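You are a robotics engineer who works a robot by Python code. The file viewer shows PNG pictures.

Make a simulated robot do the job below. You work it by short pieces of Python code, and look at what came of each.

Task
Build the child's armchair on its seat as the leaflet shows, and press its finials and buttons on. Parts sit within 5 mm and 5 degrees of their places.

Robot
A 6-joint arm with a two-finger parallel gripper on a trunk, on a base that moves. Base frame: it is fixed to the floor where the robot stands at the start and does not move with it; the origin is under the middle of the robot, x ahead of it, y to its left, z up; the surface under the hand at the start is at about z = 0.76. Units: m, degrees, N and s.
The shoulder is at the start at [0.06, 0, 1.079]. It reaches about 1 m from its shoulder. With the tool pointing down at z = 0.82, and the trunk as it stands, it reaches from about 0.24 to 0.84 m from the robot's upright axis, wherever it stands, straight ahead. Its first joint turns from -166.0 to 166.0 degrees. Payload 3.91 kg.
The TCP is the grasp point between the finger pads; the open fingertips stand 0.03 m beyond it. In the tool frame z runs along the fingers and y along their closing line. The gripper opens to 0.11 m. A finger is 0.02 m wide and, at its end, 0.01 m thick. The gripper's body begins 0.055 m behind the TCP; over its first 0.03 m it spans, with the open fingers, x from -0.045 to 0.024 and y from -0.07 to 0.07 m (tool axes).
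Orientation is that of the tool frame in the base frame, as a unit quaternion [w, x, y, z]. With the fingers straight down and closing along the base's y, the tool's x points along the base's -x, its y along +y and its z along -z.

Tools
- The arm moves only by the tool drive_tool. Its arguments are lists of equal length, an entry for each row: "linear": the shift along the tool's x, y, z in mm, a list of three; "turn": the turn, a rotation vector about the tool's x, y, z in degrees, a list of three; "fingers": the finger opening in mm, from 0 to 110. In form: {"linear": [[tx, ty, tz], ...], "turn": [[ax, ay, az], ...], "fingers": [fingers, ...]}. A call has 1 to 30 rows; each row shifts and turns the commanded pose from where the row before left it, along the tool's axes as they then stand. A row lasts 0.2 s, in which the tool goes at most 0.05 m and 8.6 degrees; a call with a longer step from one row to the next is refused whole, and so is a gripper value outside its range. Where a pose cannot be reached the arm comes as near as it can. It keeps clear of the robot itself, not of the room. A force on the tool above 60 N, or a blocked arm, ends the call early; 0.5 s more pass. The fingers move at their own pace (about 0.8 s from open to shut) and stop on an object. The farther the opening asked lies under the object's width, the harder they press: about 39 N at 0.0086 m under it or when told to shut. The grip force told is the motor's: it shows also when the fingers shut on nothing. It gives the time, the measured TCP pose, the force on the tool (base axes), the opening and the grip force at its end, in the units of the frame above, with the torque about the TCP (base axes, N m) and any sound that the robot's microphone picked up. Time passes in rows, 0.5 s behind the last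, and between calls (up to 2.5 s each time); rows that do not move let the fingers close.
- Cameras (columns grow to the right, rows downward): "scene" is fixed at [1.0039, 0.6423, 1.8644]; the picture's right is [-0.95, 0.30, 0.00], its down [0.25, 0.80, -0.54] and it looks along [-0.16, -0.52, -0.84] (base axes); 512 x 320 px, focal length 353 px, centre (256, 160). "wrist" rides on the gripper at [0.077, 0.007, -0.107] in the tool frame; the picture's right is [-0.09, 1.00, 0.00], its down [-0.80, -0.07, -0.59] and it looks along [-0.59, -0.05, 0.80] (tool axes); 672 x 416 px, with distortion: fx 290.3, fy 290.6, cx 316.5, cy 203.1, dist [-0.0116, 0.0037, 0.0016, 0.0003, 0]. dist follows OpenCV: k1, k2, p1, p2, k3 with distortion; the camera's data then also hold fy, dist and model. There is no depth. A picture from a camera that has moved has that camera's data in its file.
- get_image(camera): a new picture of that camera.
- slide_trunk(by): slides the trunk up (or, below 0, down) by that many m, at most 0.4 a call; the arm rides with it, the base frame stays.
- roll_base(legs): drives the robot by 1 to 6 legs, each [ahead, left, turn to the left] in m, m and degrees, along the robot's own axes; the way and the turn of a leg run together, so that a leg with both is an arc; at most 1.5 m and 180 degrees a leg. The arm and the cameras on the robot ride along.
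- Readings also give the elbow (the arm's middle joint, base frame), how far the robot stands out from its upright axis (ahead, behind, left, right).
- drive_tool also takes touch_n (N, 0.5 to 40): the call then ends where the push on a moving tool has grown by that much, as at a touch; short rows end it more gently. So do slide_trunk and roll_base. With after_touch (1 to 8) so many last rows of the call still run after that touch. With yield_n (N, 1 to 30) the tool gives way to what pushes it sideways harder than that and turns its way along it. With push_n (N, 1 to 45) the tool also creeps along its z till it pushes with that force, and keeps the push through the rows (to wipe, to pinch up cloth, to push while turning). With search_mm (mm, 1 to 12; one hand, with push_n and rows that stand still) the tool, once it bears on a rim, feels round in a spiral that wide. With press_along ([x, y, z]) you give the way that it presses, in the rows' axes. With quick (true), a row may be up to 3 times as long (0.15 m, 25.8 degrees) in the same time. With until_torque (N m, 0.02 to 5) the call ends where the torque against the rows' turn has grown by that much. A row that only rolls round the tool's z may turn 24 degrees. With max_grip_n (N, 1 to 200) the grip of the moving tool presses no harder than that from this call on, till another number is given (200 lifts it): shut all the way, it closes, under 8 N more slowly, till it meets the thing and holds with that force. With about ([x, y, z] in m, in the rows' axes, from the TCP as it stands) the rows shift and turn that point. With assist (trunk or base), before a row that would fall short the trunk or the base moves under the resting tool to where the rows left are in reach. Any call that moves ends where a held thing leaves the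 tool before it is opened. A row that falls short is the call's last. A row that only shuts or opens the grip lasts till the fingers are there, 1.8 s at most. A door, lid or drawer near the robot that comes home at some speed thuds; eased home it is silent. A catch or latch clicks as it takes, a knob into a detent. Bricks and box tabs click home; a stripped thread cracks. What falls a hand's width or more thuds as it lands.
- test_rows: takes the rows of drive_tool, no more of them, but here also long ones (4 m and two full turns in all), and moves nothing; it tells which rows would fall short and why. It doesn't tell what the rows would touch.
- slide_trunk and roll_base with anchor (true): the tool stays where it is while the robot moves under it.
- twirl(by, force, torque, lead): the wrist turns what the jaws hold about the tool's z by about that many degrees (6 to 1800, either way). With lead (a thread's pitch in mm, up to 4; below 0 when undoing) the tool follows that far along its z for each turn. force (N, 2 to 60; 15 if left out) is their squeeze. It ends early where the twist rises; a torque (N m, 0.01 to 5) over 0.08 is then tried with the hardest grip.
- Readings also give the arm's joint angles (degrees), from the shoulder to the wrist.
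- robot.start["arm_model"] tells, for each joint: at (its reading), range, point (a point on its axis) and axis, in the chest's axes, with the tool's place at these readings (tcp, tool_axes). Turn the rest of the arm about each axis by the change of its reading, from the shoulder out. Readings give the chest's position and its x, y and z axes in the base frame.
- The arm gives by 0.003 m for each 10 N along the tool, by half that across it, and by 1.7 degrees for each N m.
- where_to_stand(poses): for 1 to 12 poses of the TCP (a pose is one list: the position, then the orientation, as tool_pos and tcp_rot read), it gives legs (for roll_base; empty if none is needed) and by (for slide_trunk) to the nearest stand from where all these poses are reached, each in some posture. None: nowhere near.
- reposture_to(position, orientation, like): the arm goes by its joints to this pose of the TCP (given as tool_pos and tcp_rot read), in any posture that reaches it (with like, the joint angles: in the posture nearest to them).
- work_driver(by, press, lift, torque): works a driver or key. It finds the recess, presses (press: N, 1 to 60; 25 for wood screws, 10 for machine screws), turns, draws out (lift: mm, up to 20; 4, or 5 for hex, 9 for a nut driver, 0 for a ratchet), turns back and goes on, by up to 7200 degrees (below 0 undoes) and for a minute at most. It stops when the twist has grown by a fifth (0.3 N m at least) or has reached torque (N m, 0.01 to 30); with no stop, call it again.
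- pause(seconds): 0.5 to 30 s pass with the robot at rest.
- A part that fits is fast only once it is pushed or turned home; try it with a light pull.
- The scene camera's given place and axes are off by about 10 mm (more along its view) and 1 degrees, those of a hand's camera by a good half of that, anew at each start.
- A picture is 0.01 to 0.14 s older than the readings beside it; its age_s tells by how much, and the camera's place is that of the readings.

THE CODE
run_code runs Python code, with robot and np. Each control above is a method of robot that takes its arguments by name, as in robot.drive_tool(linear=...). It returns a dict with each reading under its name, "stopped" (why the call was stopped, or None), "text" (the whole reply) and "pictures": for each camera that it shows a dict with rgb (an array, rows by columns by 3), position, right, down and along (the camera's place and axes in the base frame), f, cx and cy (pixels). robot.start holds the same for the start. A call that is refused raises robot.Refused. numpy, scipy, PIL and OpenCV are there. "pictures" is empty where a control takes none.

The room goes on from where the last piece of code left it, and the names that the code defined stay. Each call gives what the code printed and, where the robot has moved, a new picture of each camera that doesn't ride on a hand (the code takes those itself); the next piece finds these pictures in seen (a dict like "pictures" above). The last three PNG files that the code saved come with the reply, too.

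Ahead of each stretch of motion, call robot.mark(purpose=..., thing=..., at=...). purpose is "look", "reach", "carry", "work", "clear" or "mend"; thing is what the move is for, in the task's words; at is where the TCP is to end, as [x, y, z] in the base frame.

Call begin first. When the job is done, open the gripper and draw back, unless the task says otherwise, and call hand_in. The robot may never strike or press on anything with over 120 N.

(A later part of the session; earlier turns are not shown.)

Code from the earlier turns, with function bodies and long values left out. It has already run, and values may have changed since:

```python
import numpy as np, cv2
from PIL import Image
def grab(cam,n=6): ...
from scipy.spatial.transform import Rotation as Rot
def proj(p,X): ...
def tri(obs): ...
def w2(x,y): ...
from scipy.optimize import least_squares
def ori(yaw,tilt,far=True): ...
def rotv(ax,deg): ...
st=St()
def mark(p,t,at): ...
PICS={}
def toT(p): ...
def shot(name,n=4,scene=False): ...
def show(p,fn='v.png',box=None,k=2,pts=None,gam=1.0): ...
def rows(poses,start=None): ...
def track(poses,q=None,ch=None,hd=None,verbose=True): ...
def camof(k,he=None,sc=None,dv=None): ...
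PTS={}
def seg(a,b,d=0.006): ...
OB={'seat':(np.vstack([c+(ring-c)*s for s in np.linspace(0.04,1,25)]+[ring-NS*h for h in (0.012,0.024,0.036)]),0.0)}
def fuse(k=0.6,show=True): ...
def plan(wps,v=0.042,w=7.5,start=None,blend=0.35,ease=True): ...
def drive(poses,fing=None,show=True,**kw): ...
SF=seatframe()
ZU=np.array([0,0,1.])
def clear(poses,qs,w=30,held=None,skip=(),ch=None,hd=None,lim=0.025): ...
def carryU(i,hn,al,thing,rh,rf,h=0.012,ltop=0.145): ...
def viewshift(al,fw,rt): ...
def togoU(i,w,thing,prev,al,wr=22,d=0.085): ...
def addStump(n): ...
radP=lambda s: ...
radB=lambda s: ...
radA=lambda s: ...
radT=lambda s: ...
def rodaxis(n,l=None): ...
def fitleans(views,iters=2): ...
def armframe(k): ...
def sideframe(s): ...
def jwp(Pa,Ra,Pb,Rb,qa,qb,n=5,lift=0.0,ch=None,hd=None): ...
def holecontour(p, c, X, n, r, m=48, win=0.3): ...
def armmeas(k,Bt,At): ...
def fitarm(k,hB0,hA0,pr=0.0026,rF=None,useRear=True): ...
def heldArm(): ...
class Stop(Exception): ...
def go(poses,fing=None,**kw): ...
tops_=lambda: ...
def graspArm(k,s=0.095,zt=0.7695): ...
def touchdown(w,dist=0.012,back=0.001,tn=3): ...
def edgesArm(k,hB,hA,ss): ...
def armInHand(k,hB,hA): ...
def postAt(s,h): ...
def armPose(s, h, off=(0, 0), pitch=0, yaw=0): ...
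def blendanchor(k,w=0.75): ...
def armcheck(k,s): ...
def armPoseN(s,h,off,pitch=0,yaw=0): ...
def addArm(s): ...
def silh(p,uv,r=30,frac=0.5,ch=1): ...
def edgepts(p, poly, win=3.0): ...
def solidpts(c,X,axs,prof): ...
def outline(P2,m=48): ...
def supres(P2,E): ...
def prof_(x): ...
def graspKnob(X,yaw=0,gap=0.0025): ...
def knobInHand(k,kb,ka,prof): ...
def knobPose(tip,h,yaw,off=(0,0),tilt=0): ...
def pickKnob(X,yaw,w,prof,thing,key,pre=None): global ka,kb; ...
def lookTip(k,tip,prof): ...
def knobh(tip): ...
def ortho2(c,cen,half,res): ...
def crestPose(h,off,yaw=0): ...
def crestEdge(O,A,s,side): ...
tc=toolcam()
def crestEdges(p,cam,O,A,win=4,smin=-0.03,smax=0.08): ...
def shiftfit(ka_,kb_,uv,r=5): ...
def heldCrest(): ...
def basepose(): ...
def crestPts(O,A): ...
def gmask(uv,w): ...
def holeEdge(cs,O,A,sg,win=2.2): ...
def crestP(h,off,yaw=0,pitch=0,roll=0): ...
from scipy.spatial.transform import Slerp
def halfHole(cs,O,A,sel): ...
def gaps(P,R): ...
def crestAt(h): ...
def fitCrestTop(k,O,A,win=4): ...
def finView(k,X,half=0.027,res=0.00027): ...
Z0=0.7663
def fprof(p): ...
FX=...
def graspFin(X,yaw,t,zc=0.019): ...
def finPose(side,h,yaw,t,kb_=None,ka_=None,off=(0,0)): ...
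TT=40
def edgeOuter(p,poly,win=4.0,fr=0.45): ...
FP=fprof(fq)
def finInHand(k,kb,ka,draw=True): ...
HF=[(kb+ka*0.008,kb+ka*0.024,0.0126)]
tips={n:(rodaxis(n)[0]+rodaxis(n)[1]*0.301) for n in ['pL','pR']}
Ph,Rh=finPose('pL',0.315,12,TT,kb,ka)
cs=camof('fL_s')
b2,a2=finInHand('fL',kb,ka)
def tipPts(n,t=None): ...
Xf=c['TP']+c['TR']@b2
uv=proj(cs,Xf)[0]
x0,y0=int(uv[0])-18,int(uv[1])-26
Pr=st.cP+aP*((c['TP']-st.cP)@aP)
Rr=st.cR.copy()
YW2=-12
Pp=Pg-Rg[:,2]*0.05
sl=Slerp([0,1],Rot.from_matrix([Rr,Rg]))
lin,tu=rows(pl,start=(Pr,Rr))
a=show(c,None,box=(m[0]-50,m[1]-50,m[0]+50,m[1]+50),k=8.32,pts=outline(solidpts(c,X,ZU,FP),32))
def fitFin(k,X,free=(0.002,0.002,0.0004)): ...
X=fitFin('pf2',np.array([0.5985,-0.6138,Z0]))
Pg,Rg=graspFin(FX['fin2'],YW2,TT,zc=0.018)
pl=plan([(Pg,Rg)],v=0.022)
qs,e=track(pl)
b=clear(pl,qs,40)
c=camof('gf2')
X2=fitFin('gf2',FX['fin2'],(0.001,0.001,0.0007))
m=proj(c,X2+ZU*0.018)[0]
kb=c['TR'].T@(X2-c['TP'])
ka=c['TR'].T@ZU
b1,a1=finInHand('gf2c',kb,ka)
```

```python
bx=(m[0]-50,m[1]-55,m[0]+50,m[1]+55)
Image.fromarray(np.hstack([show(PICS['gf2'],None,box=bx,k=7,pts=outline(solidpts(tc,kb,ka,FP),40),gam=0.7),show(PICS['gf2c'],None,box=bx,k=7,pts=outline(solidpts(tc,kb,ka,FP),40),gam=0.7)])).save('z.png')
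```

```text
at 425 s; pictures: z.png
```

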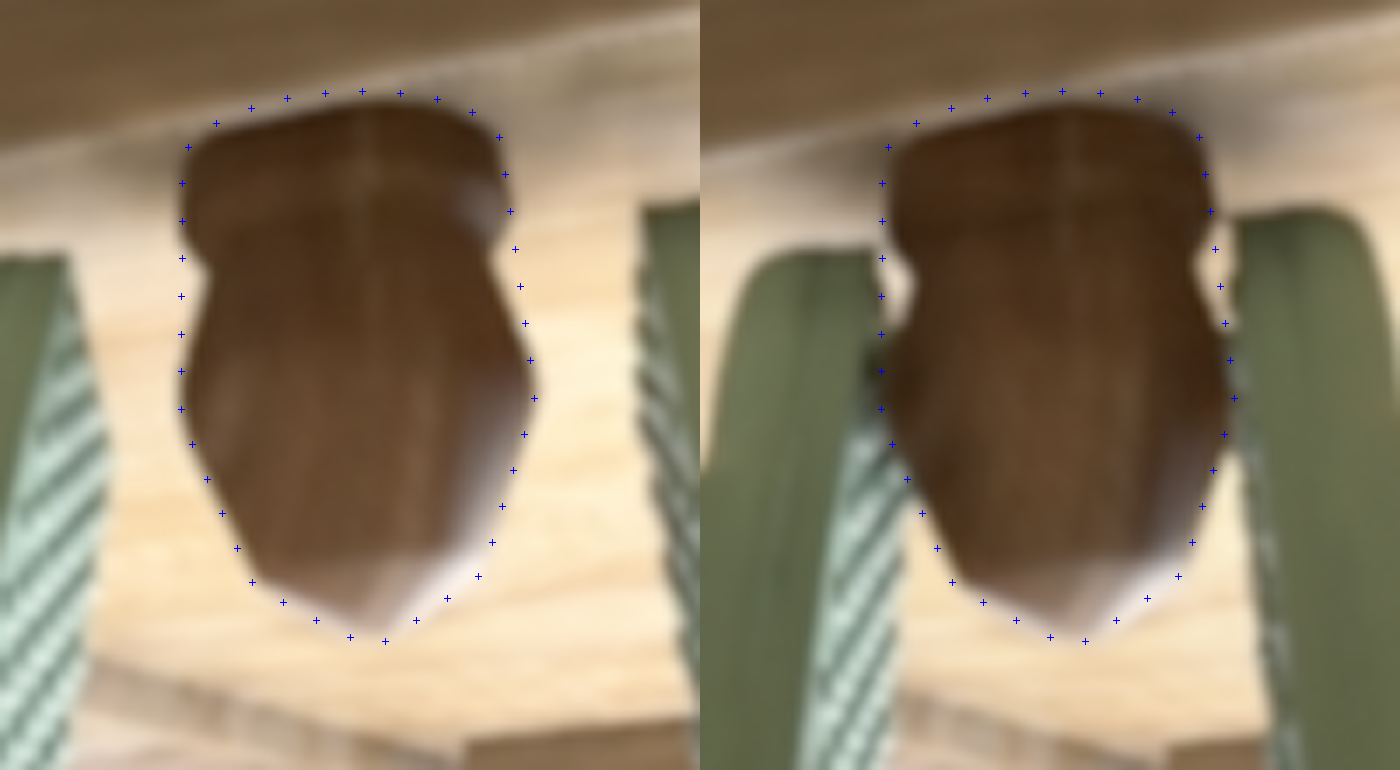

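```python
def finInHand(k,kb,ka):
    p=PICS[k]; y=np.zeros(5); C=kb+ka*0.019; C[1]=0
    def pose(y): a=rotv([0,1,0],y[3]*1000)@ka; return C+y[:3]-a*0.019,a
    for it in range(3):
        b,a=pose(y); E=edgeOuter(p,outline(solidpts(tc,b,a,FP),72),4 if it==0 else 3); E=E[np.abs(E[:,3])>0.45]
        s=least_squares(lambda y:np.r_[(supres(solidpts(tc,*pose(y),FP),E)-y[4]*1000)/0.5,y/[0.0005,0.0004,0.0005,0.001,0.002]],y+1e-9,x_scale=0.001,loss='soft_l1'); y=s.x
    print(k,'shift mm, pitch deg, shrink',(y*1000).round(2),len(E),np.median(np.abs(s.fun)).round(2)); return pose(y)
kb[1]=-0.0002; OB.pop('fin2'); HF=[(kb+ka*0.008,kb+ka*0.024,0.0126)]
Ph,Rh=finPose('pR',0.315,-5,TT,kb,ka); sl=Slerp([0,1],Rot.from_matrix([st.cR,Rh]))
pl=plan([(st.cP+np.array([0,0,0.045]),st.cR),(np.array([0.68,-0.45,1.06]),sl(0.2).as_matrix()),(np.array([0.82,-0.19,1.25]),sl(0.6).as_matrix()),(np.array([0.935,-0.045,1.302]),sl(0.95).as_matrix()),(Ph,Rh)])
qs,e=track(pl); b=clear(pl,qs,25,held=HF,lim=0.04,skip=('table',)); assert e<0.5 and len(pl)<=30 and min(x for x,_ in b.values())>0.005
lin,tu=rows(pl); assert 'every row' in robot.test_rows(linear=lin,turn=tu,fingers=[0.]*len(pl))['text']
mark('carry','finial',finPose('pR',0.285,-5,TT,kb,ka)[0]); go(pl,0); shot('fR',10); PICS['fR_s']=toT(grab('scene',16))
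c=camof('fR'); cs=camof('fR_s'); print((c['TP']-st.cP)*1000,np.degrees(Rot.from_matrix(c['TR']@st.cR.T).as_rotvec()))
b2,a2=finInHand('fR',kb,ka)
a=show(c,None,box=(255,75,385,235),k=6,pts=np.vstack([outline(solidpts(tc,b2,a2,FP),32),proj(c,tipPts('pR'))]),gam=0.8)
Xf=c['TP']+c['TR']@b2; uv=proj(cs,Xf)[0]; x0,y0=int(uv[0])-18,int(uv[1])-26
b=show(cs,None,box=(x0,y0,x0+36,y0+48),k=20,pts=np.vstack([outline(solidpts(cs,Xf,c['TR']@a2,FP),24),proj(cs,tipPts('pR')[12:])]))
Image.fromarray(np.hstack([a,b])).save('z.png'); show(c,'v.png',k=2)
print('finial base vs tip',(SF.T@(Xf-tips['pR'])*1000).round(2))
```

```text
rows 26 ikerr 0.0 maxstep [4. 5. 7. 4. 4. 6.] min [ -1.  32.  27.  -4.  40. -84.] max [64. 82. 70. 48. 70.  6.] end [-1. 51. 27. -4. 70.  6.]
  near: {'fing-rim': (19, 0), 'held0-rim': (15, 0), 'fing-pR': (21, 25), 'held0-pR': (9, 25), 'held0-crest': (26, 25), 'fing-crest': (36, 25)}
t 431.0 P [ 0.9842 -0.0236  1.2848] w 23.8 grip 38.6 F [ 0.5 -0.1  0.3] T [-0.01  0.01 -0.01] q [-1. 50. 28. -4. 70.  5.] | None
[-0.4154  0.9182 -1.3385] [-0.2288  0.0062  0.1326]
fR shift mm, pitch deg, shrink [-0.04 -0.96 -0.01  0.17  1.49] 30 0.61
finial base vs tip [ 0.03 -0.03 12.67]
at 431 s; pictures: scene, z.png, v.png
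```

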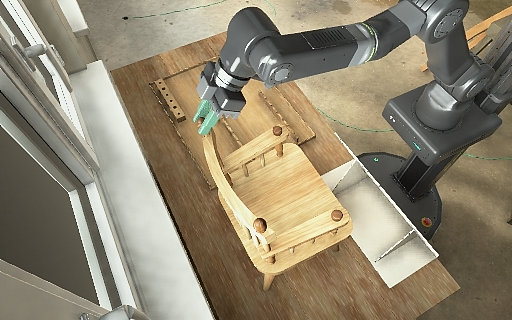

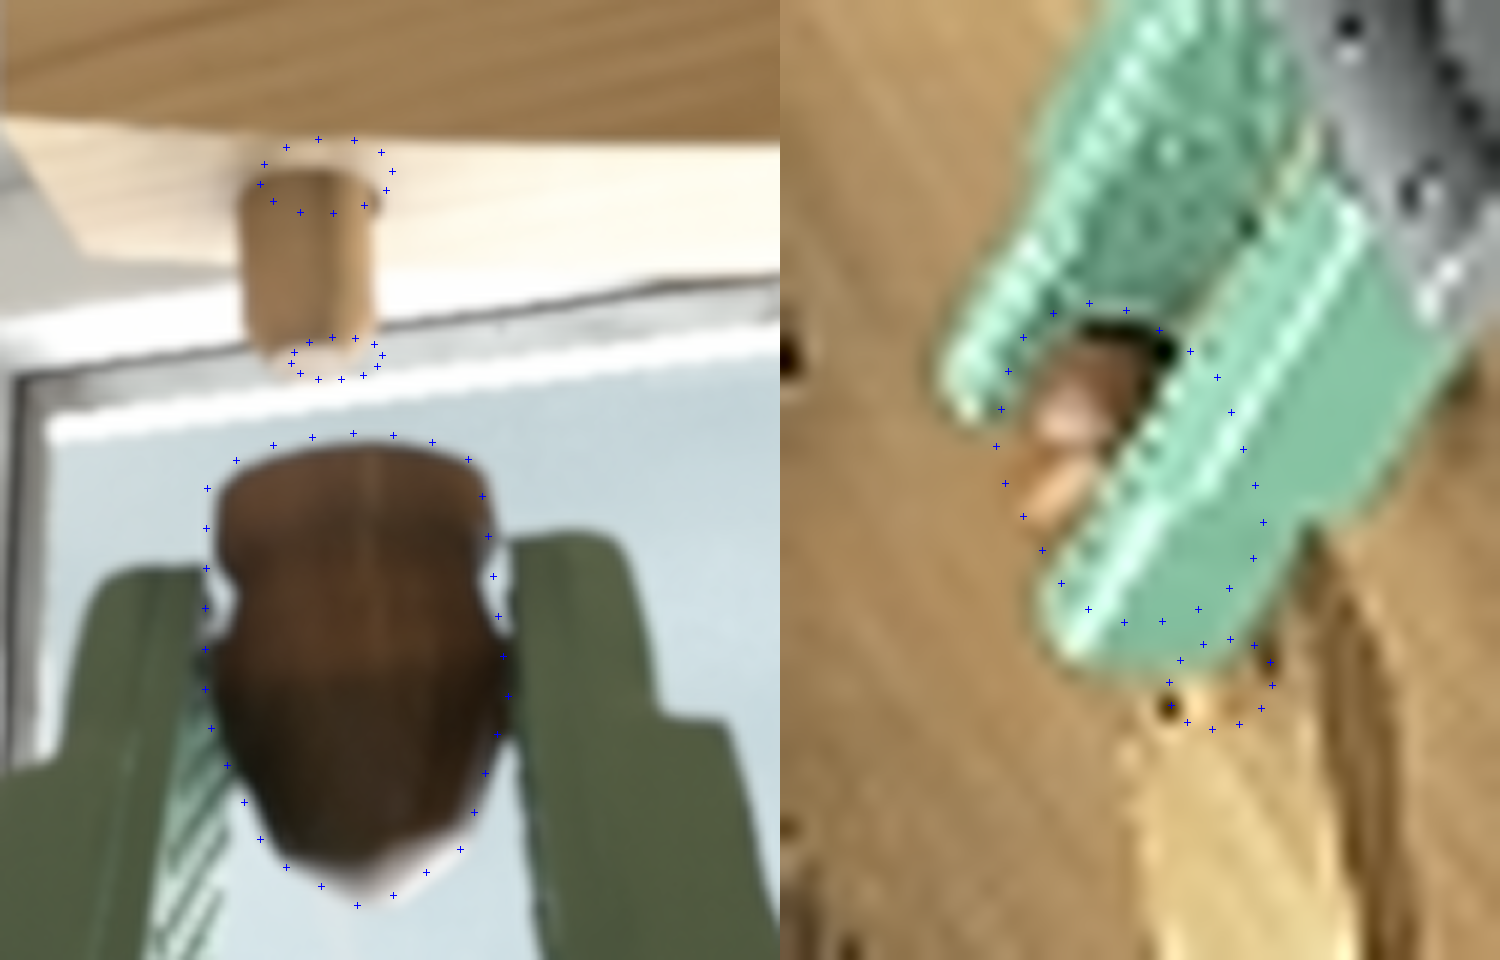

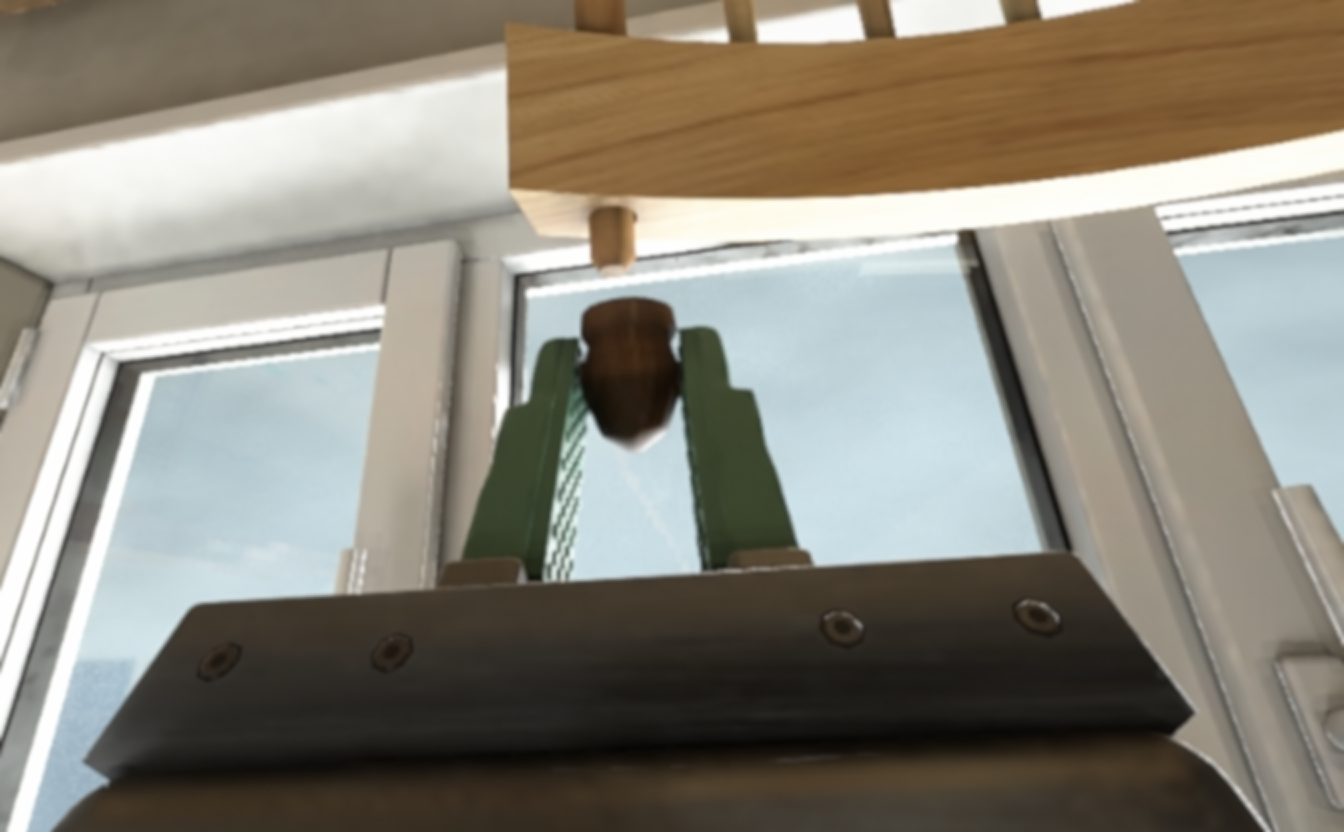

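```python
aP=rodaxis('pR')[1]; Rb=st.cR.copy(); Pb=st.cP-Rb[:,1]*0.0027
ds=[0.003,0.0065,0.0095,0.0115,0.013,0.0145,0.016,0.018]
pl=[(Pb-aP*d,Rb) for d in ds]; pl[0]=(pl[0][0]+Rb[:,1]*0.001,Rb)
r=drive(pl,0,touch_n=3)
shot('fR1',8); c=camof('fR1'); print('finial base vs tip',(SF.T@(c['TP']+c['TR']@kb-tips['pR'])*1000).round(2))
a=show(c,None,box=(255,75,385,235),k=6,pts=np.vstack([outline(solidpts(tc,kb,ka,FP),32)]),gam=0.8); Image.fromarray(a).save('z.png')
```

```text
t 433.0 P [ 0.9818 -0.026   1.2669] w 23.8 grip 38.7 F [ 0.1 -0.1 -1. ] T [ 0.03 -0.01 -0.02] q [-1. 50. 32. -4. 66.  5.] | None
finial base vs tip [-0.81 -1.56 -5.82]
at 433 s; pictures: scene, z.png
```

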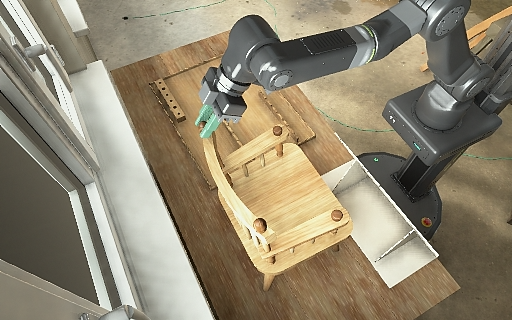

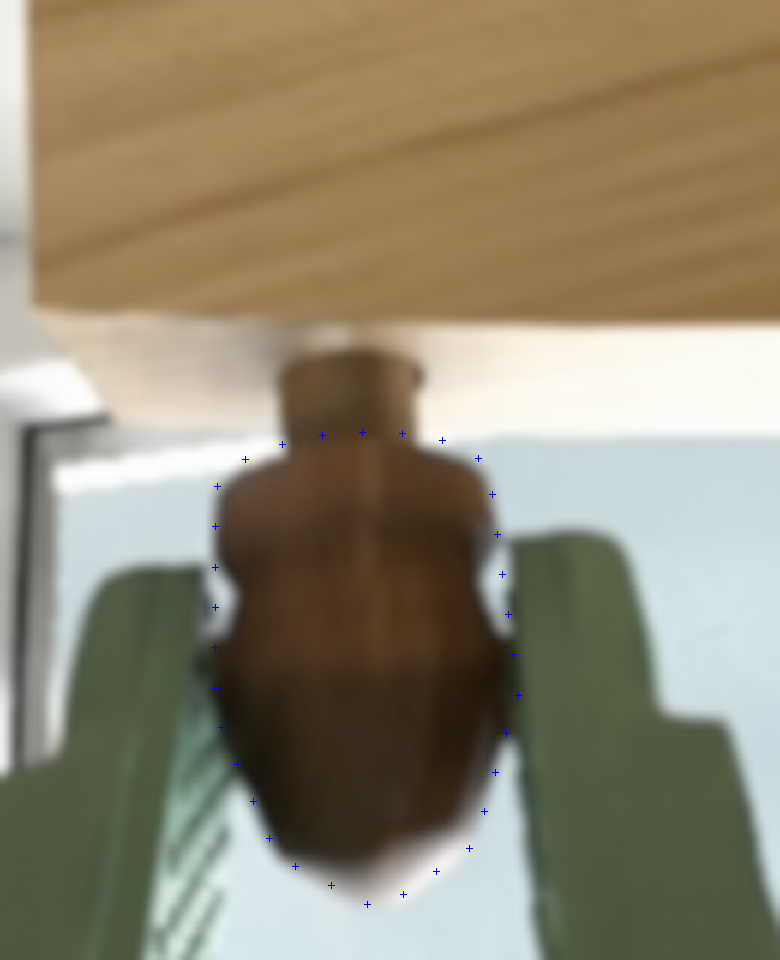

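```python
Pb=st.cP.copy(); Rb=st.cR.copy()
ds=np.arange(1,11)*0.0016
mark('work','finial',Pb-aP*0.011); r=drive([(Pb-aP*d,Rb) for d in ds],0,touch_n=15)
shot('fR2',8); c=camof('fR2'); print('finial base vs tip',(SF.T@(c['TP']+c['TR']@kb-tips['pR'])*1000).round(2),(SF.T@(c['TP']-st.cP)*1000).round(1))
a=show(c,None,box=(255,75,385,235),k=6,pts=np.vstack([outline(solidpts(tc,kb,ka,FP),32)]),gam=0.8); Image.fromarray(a).save('z.png')
```

```text
t 435.2 P [ 0.9798 -0.0258  1.2554] w 23.8 grip 39.2 F [ 0.4 -0.2  8.5] T [-0.02  0.    0.03] q [-1. 49. 34. -4. 64.  5.] | None
    ['heard: snap']
finial base vs tip [ -0.79  -1.4  -16.74] [-0.1  1.4  3.2]
at 435 s; pictures: scene, z.png
```

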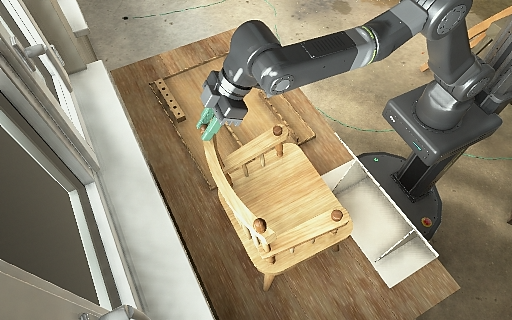

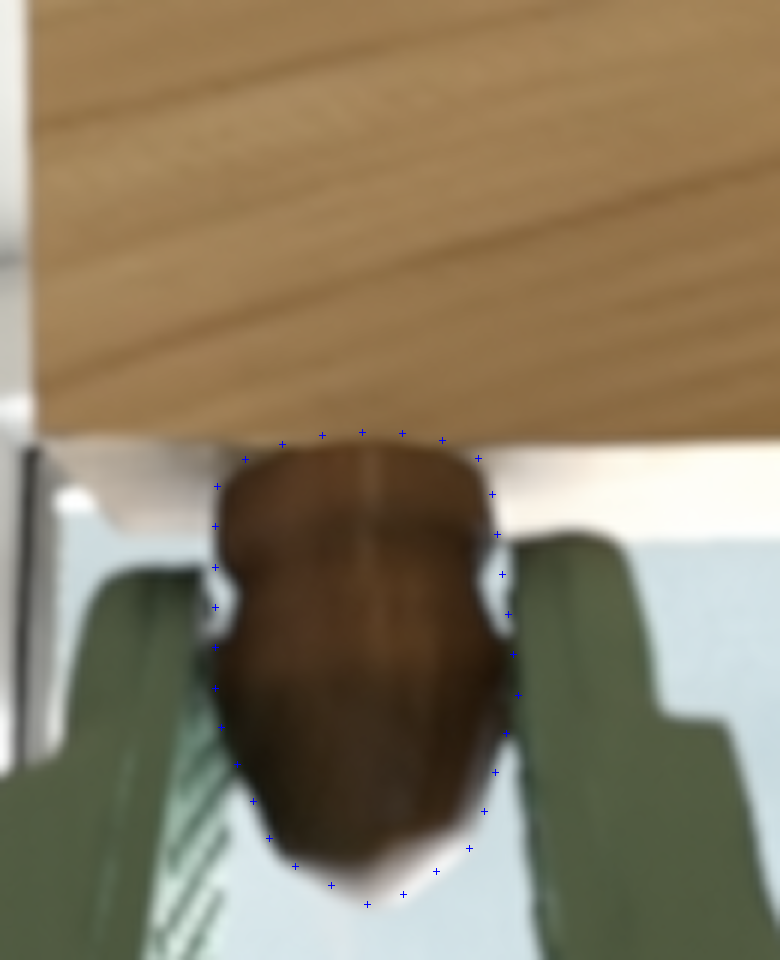

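```python
XR=c['TP']+c['TR']@kb; OB['finR']=(seg(XR+aP*0.012,XR+aP*0.024,0.004),0.0126)
Pr=st.cP+aP*0.004; Rr=st.cR.copy(); Pe=np.array([0.66,0.085,1.215]); Re=ori(0,40,False); sl=Slerp([0,1],Rot.from_matrix([Rr,Re]))
pl=plan([(Pr-Rr[:,2]*0.05,Rr),(np.array([0.82,0.02,1.28]),sl(0.4).as_matrix()),(Pe,Re)],start=(Pr,Rr))
qs,e=track(pl); b=clear(pl,qs,42,lim=0.05); assert e<0.5 and min(x for x,_ in b.values())>0.005
fw=np.minimum(42+np.arange(len(pl))*8.,110)
mark('clear','finial',Pe); go([(Pr,Rr)],42); assert st.w>40
go(pl,fw); shot('end',12); PICS['end_s']=toT(grab('scene',16))
im=show(PICS['end'],None,k=2); Image.fromarray(im[::-1,::-1]).save('v.png'); show(PICS['end_s'],'s.png',k=3)
```

```text
rows 13 ikerr 0.0 maxstep [ 3.  6. 10.  4.  5.  5.] min [-18.   6.  34. -24.  28.   5.] max [ -1.  49. 109.  -3.  67.  35.] end [-18.   6. 109. -24.  28.  35.]
  near: {'fing-pR': (15, 0), 'fing-crest': (18, 0), 'fing-finR': (7, 0)}
t 436.0 P [ 0.9809 -0.0255  1.2553] w 42.0 grip 0.1 F [0.4 0.2 0.4] T [0.   0.01 0.  ] q [-1. 50. 34. -3. 64.  5.] | None
t 439.5 P [0.6611 0.0851 1.215 ] w 109.8 grip 0.0 F [-0.3 -0.6  0.5] T [0.01 0.02 0.  ] q [-18.   7. 109. -24.  28.  35.] | None
at 440 s; pictures: scene, v.png, s.png
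```

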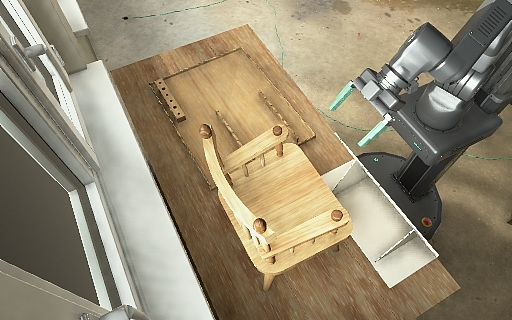

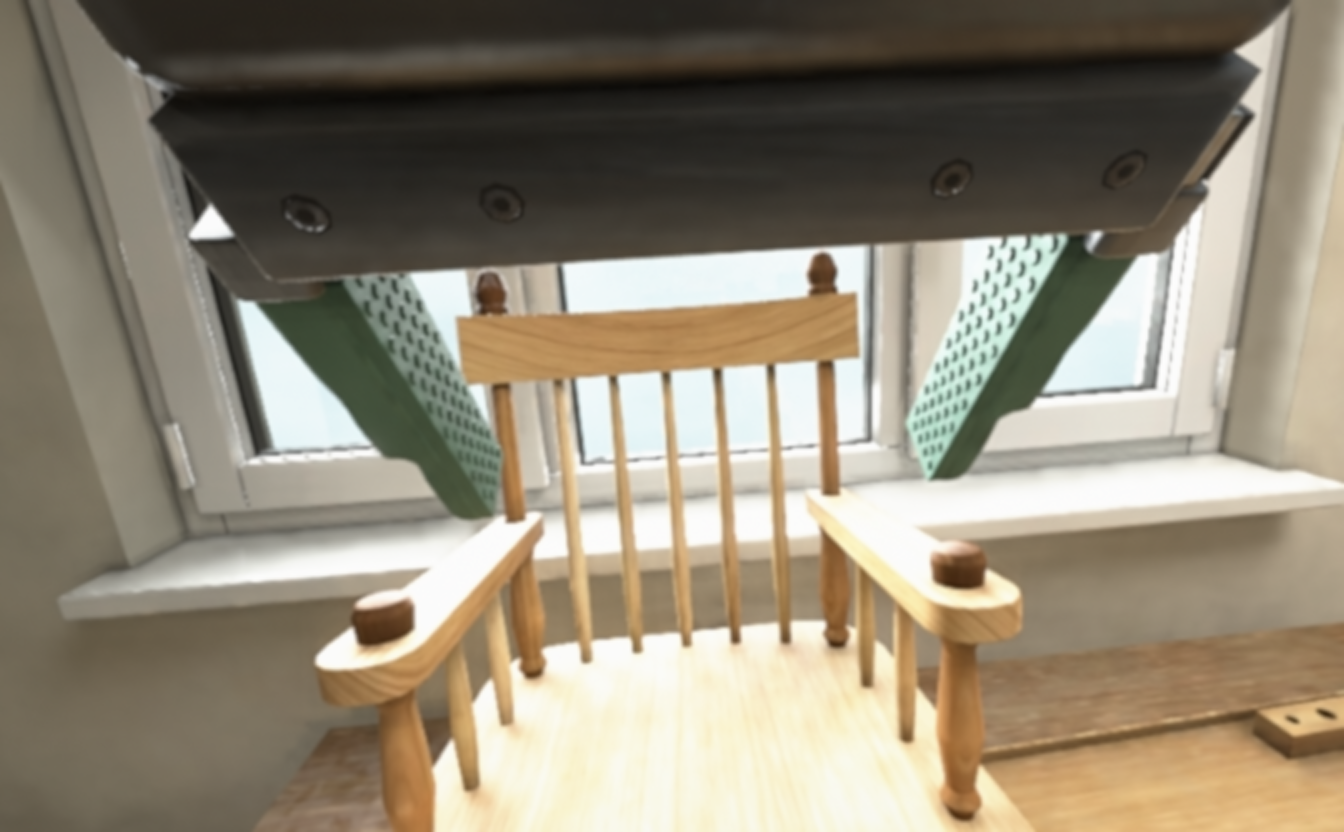

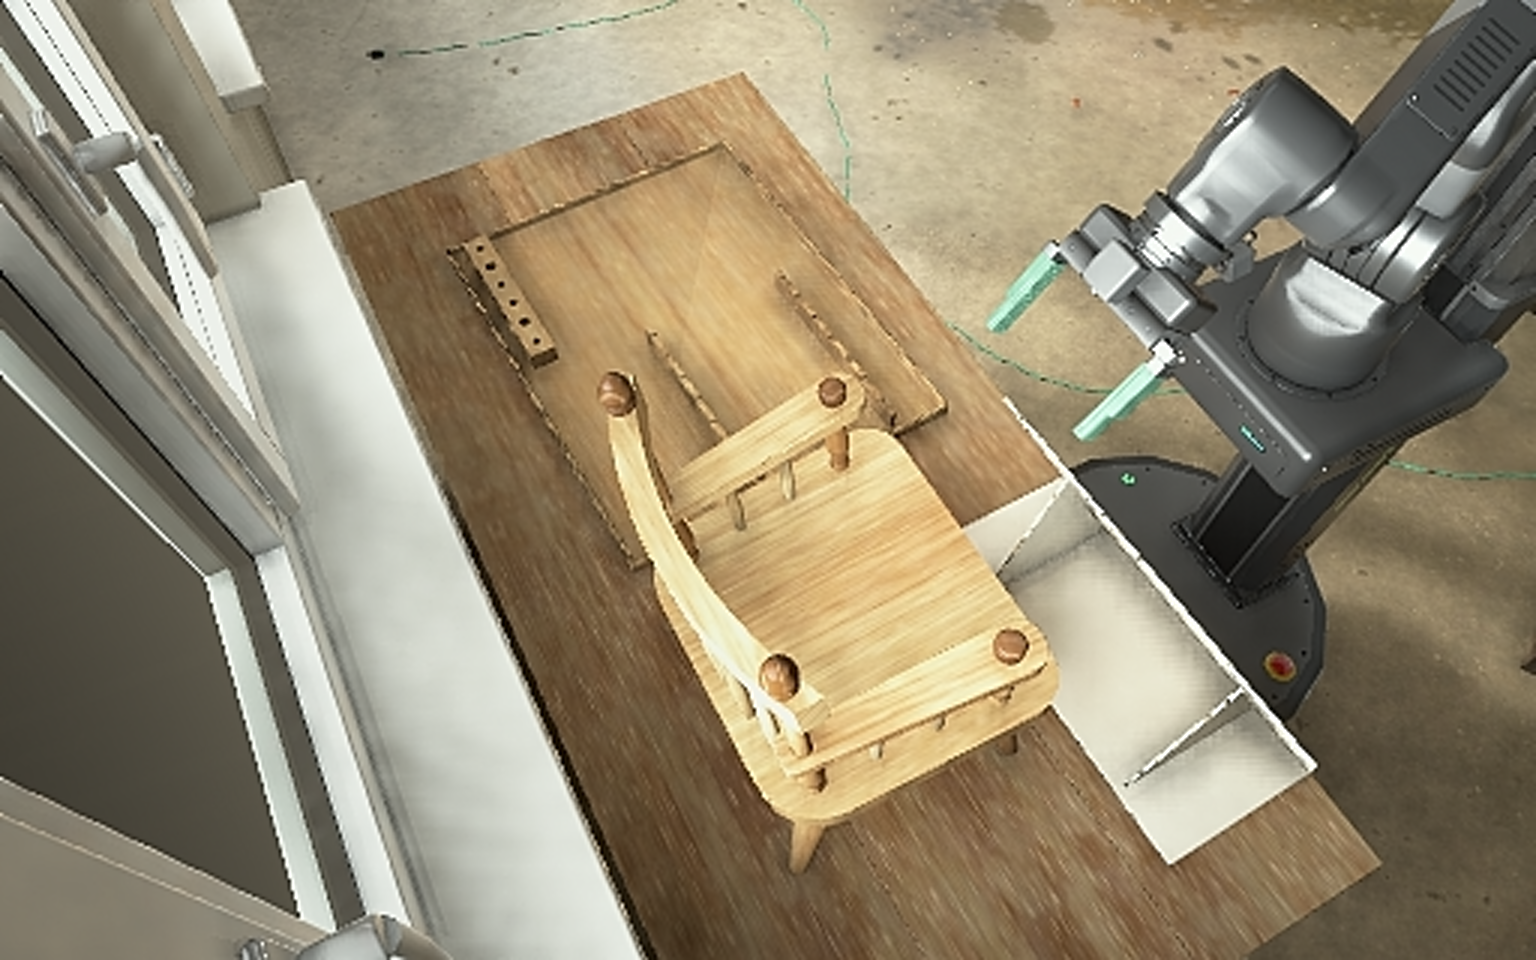

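```python
c=camof('end'); cs=camof('end_s')
def fl(x,y): return w2(1343-x,831-y)
def s3(x,y): return ((x+.5)/3-.5,(y+.5)/3-.5)
for n,uw,us,foot in (('finL',fl(490,291),s3(780,676),'pL'),('finR',fl(822,271),s3(616,393),'pR'),('butL',fl(384,614),s3(1011,646),'stL'),('butR',fl(958,562),s3(832,392),'stR')):
    X,e=tri([(c,uw),(cs,us)]); d=SF.T@(X-PTS[foot])*1000; print(n,'from its post hole (back, left, up) mm',d.round(1),'lean deg',np.degrees(np.hypot(d[0],d[1])/d[2]).round(1),e)
Image.fromarray(np.vstack([np.hstack([show(PICS['s0'],None,k=1.4),show(PICS['end_s'],None,k=1.4)])])).save('s.png')
for nm,uv in (('leaflet',(436,255)),('leaflet foot',(391,286)),('tray',(241,49)),('block',(180,116)),('chair leg',(267,286))): print(nm,shiftfit('s0','end_s',np.array(uv,float),5))
a=show(c,None,box=(230,225,460,290),k=6)[::-1,::-1]; b=show(c,None,box=(170,0,520,160),k=3.943)[::-1,::-1]; Image.fromarray(np.vstack([a,b[:,:1380]])).save('z.png')
```

```text
finL from its post hole (back, left, up) mm [  7.8   1.2 303.1] lean deg 1.5 [0.0007, 0.0007]
finR from its post hole (back, left, up) mm [  8.4  -0.6 302.3] lean deg 1.6 [0.0019, 0.0019]
butL from its post hole (back, left, up) mm [  3.9   0.5 138.5] lean deg 1.6 [0.0005, 0.0005]
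butR from its post hole (back, left, up) mm [  3.4   0.4 138.2] lean deg 1.4 [0.001, 0.001]
leaflet (array([ 0.  , -0.01]), np.float64(3.9))
leaflet foot (array([ 0., -0.]), np.float64(0.6))
tray (array([-0.03, -0.16]), np.float64(16.2))
block (array([-0.03,  0.4 ]), np.float64(7.5))
chair leg (array([0.  , 0.05]), np.float64(1.0))
at 440 s; pictures: s.png, z.png
```

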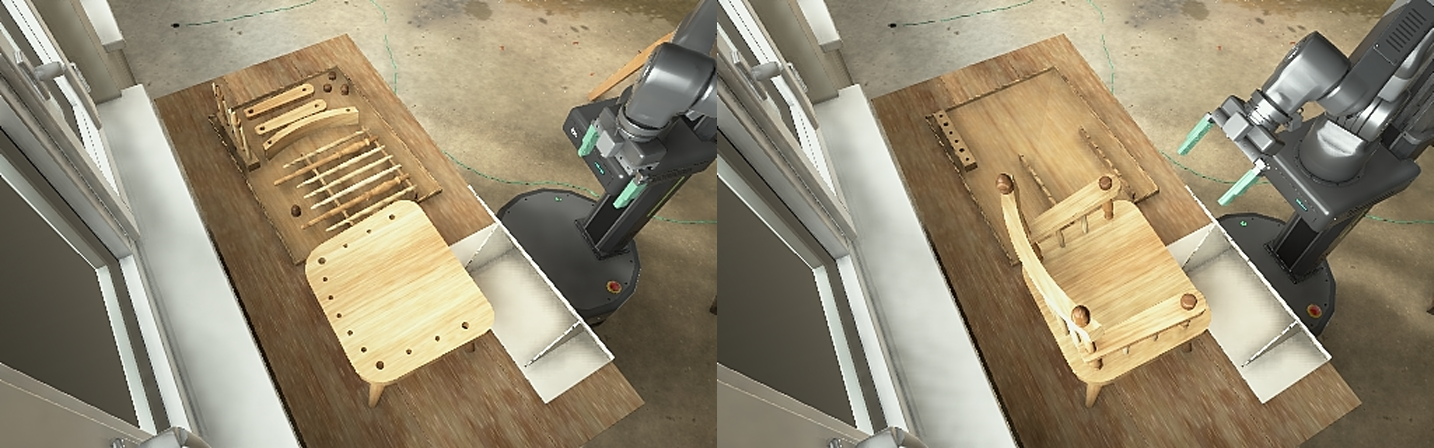

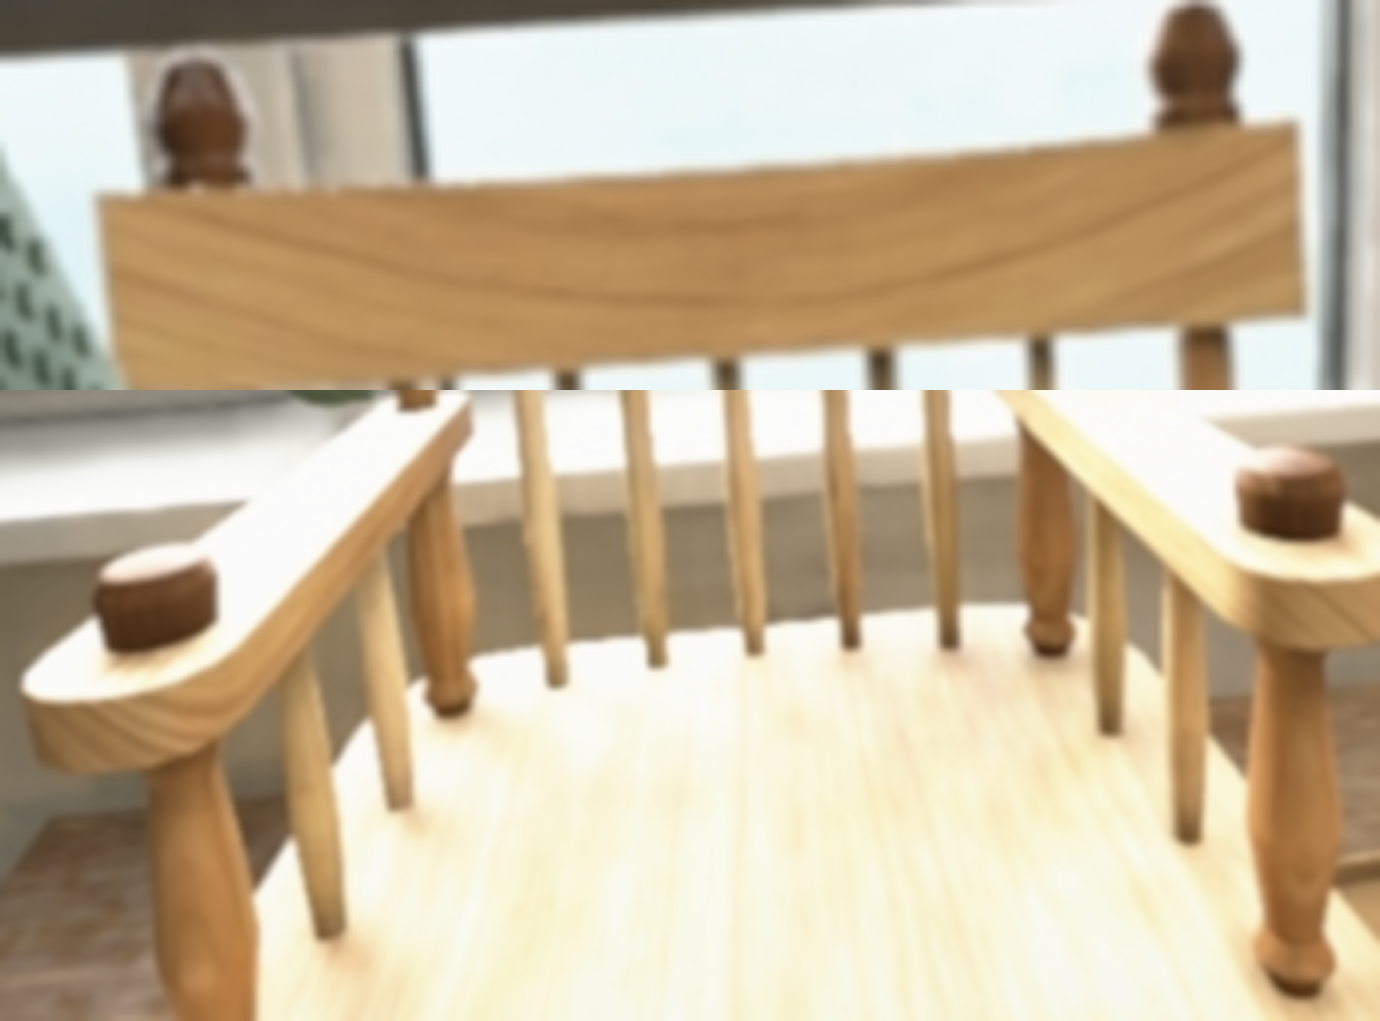

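Request:
hand_in()

```text
Handed in.
```

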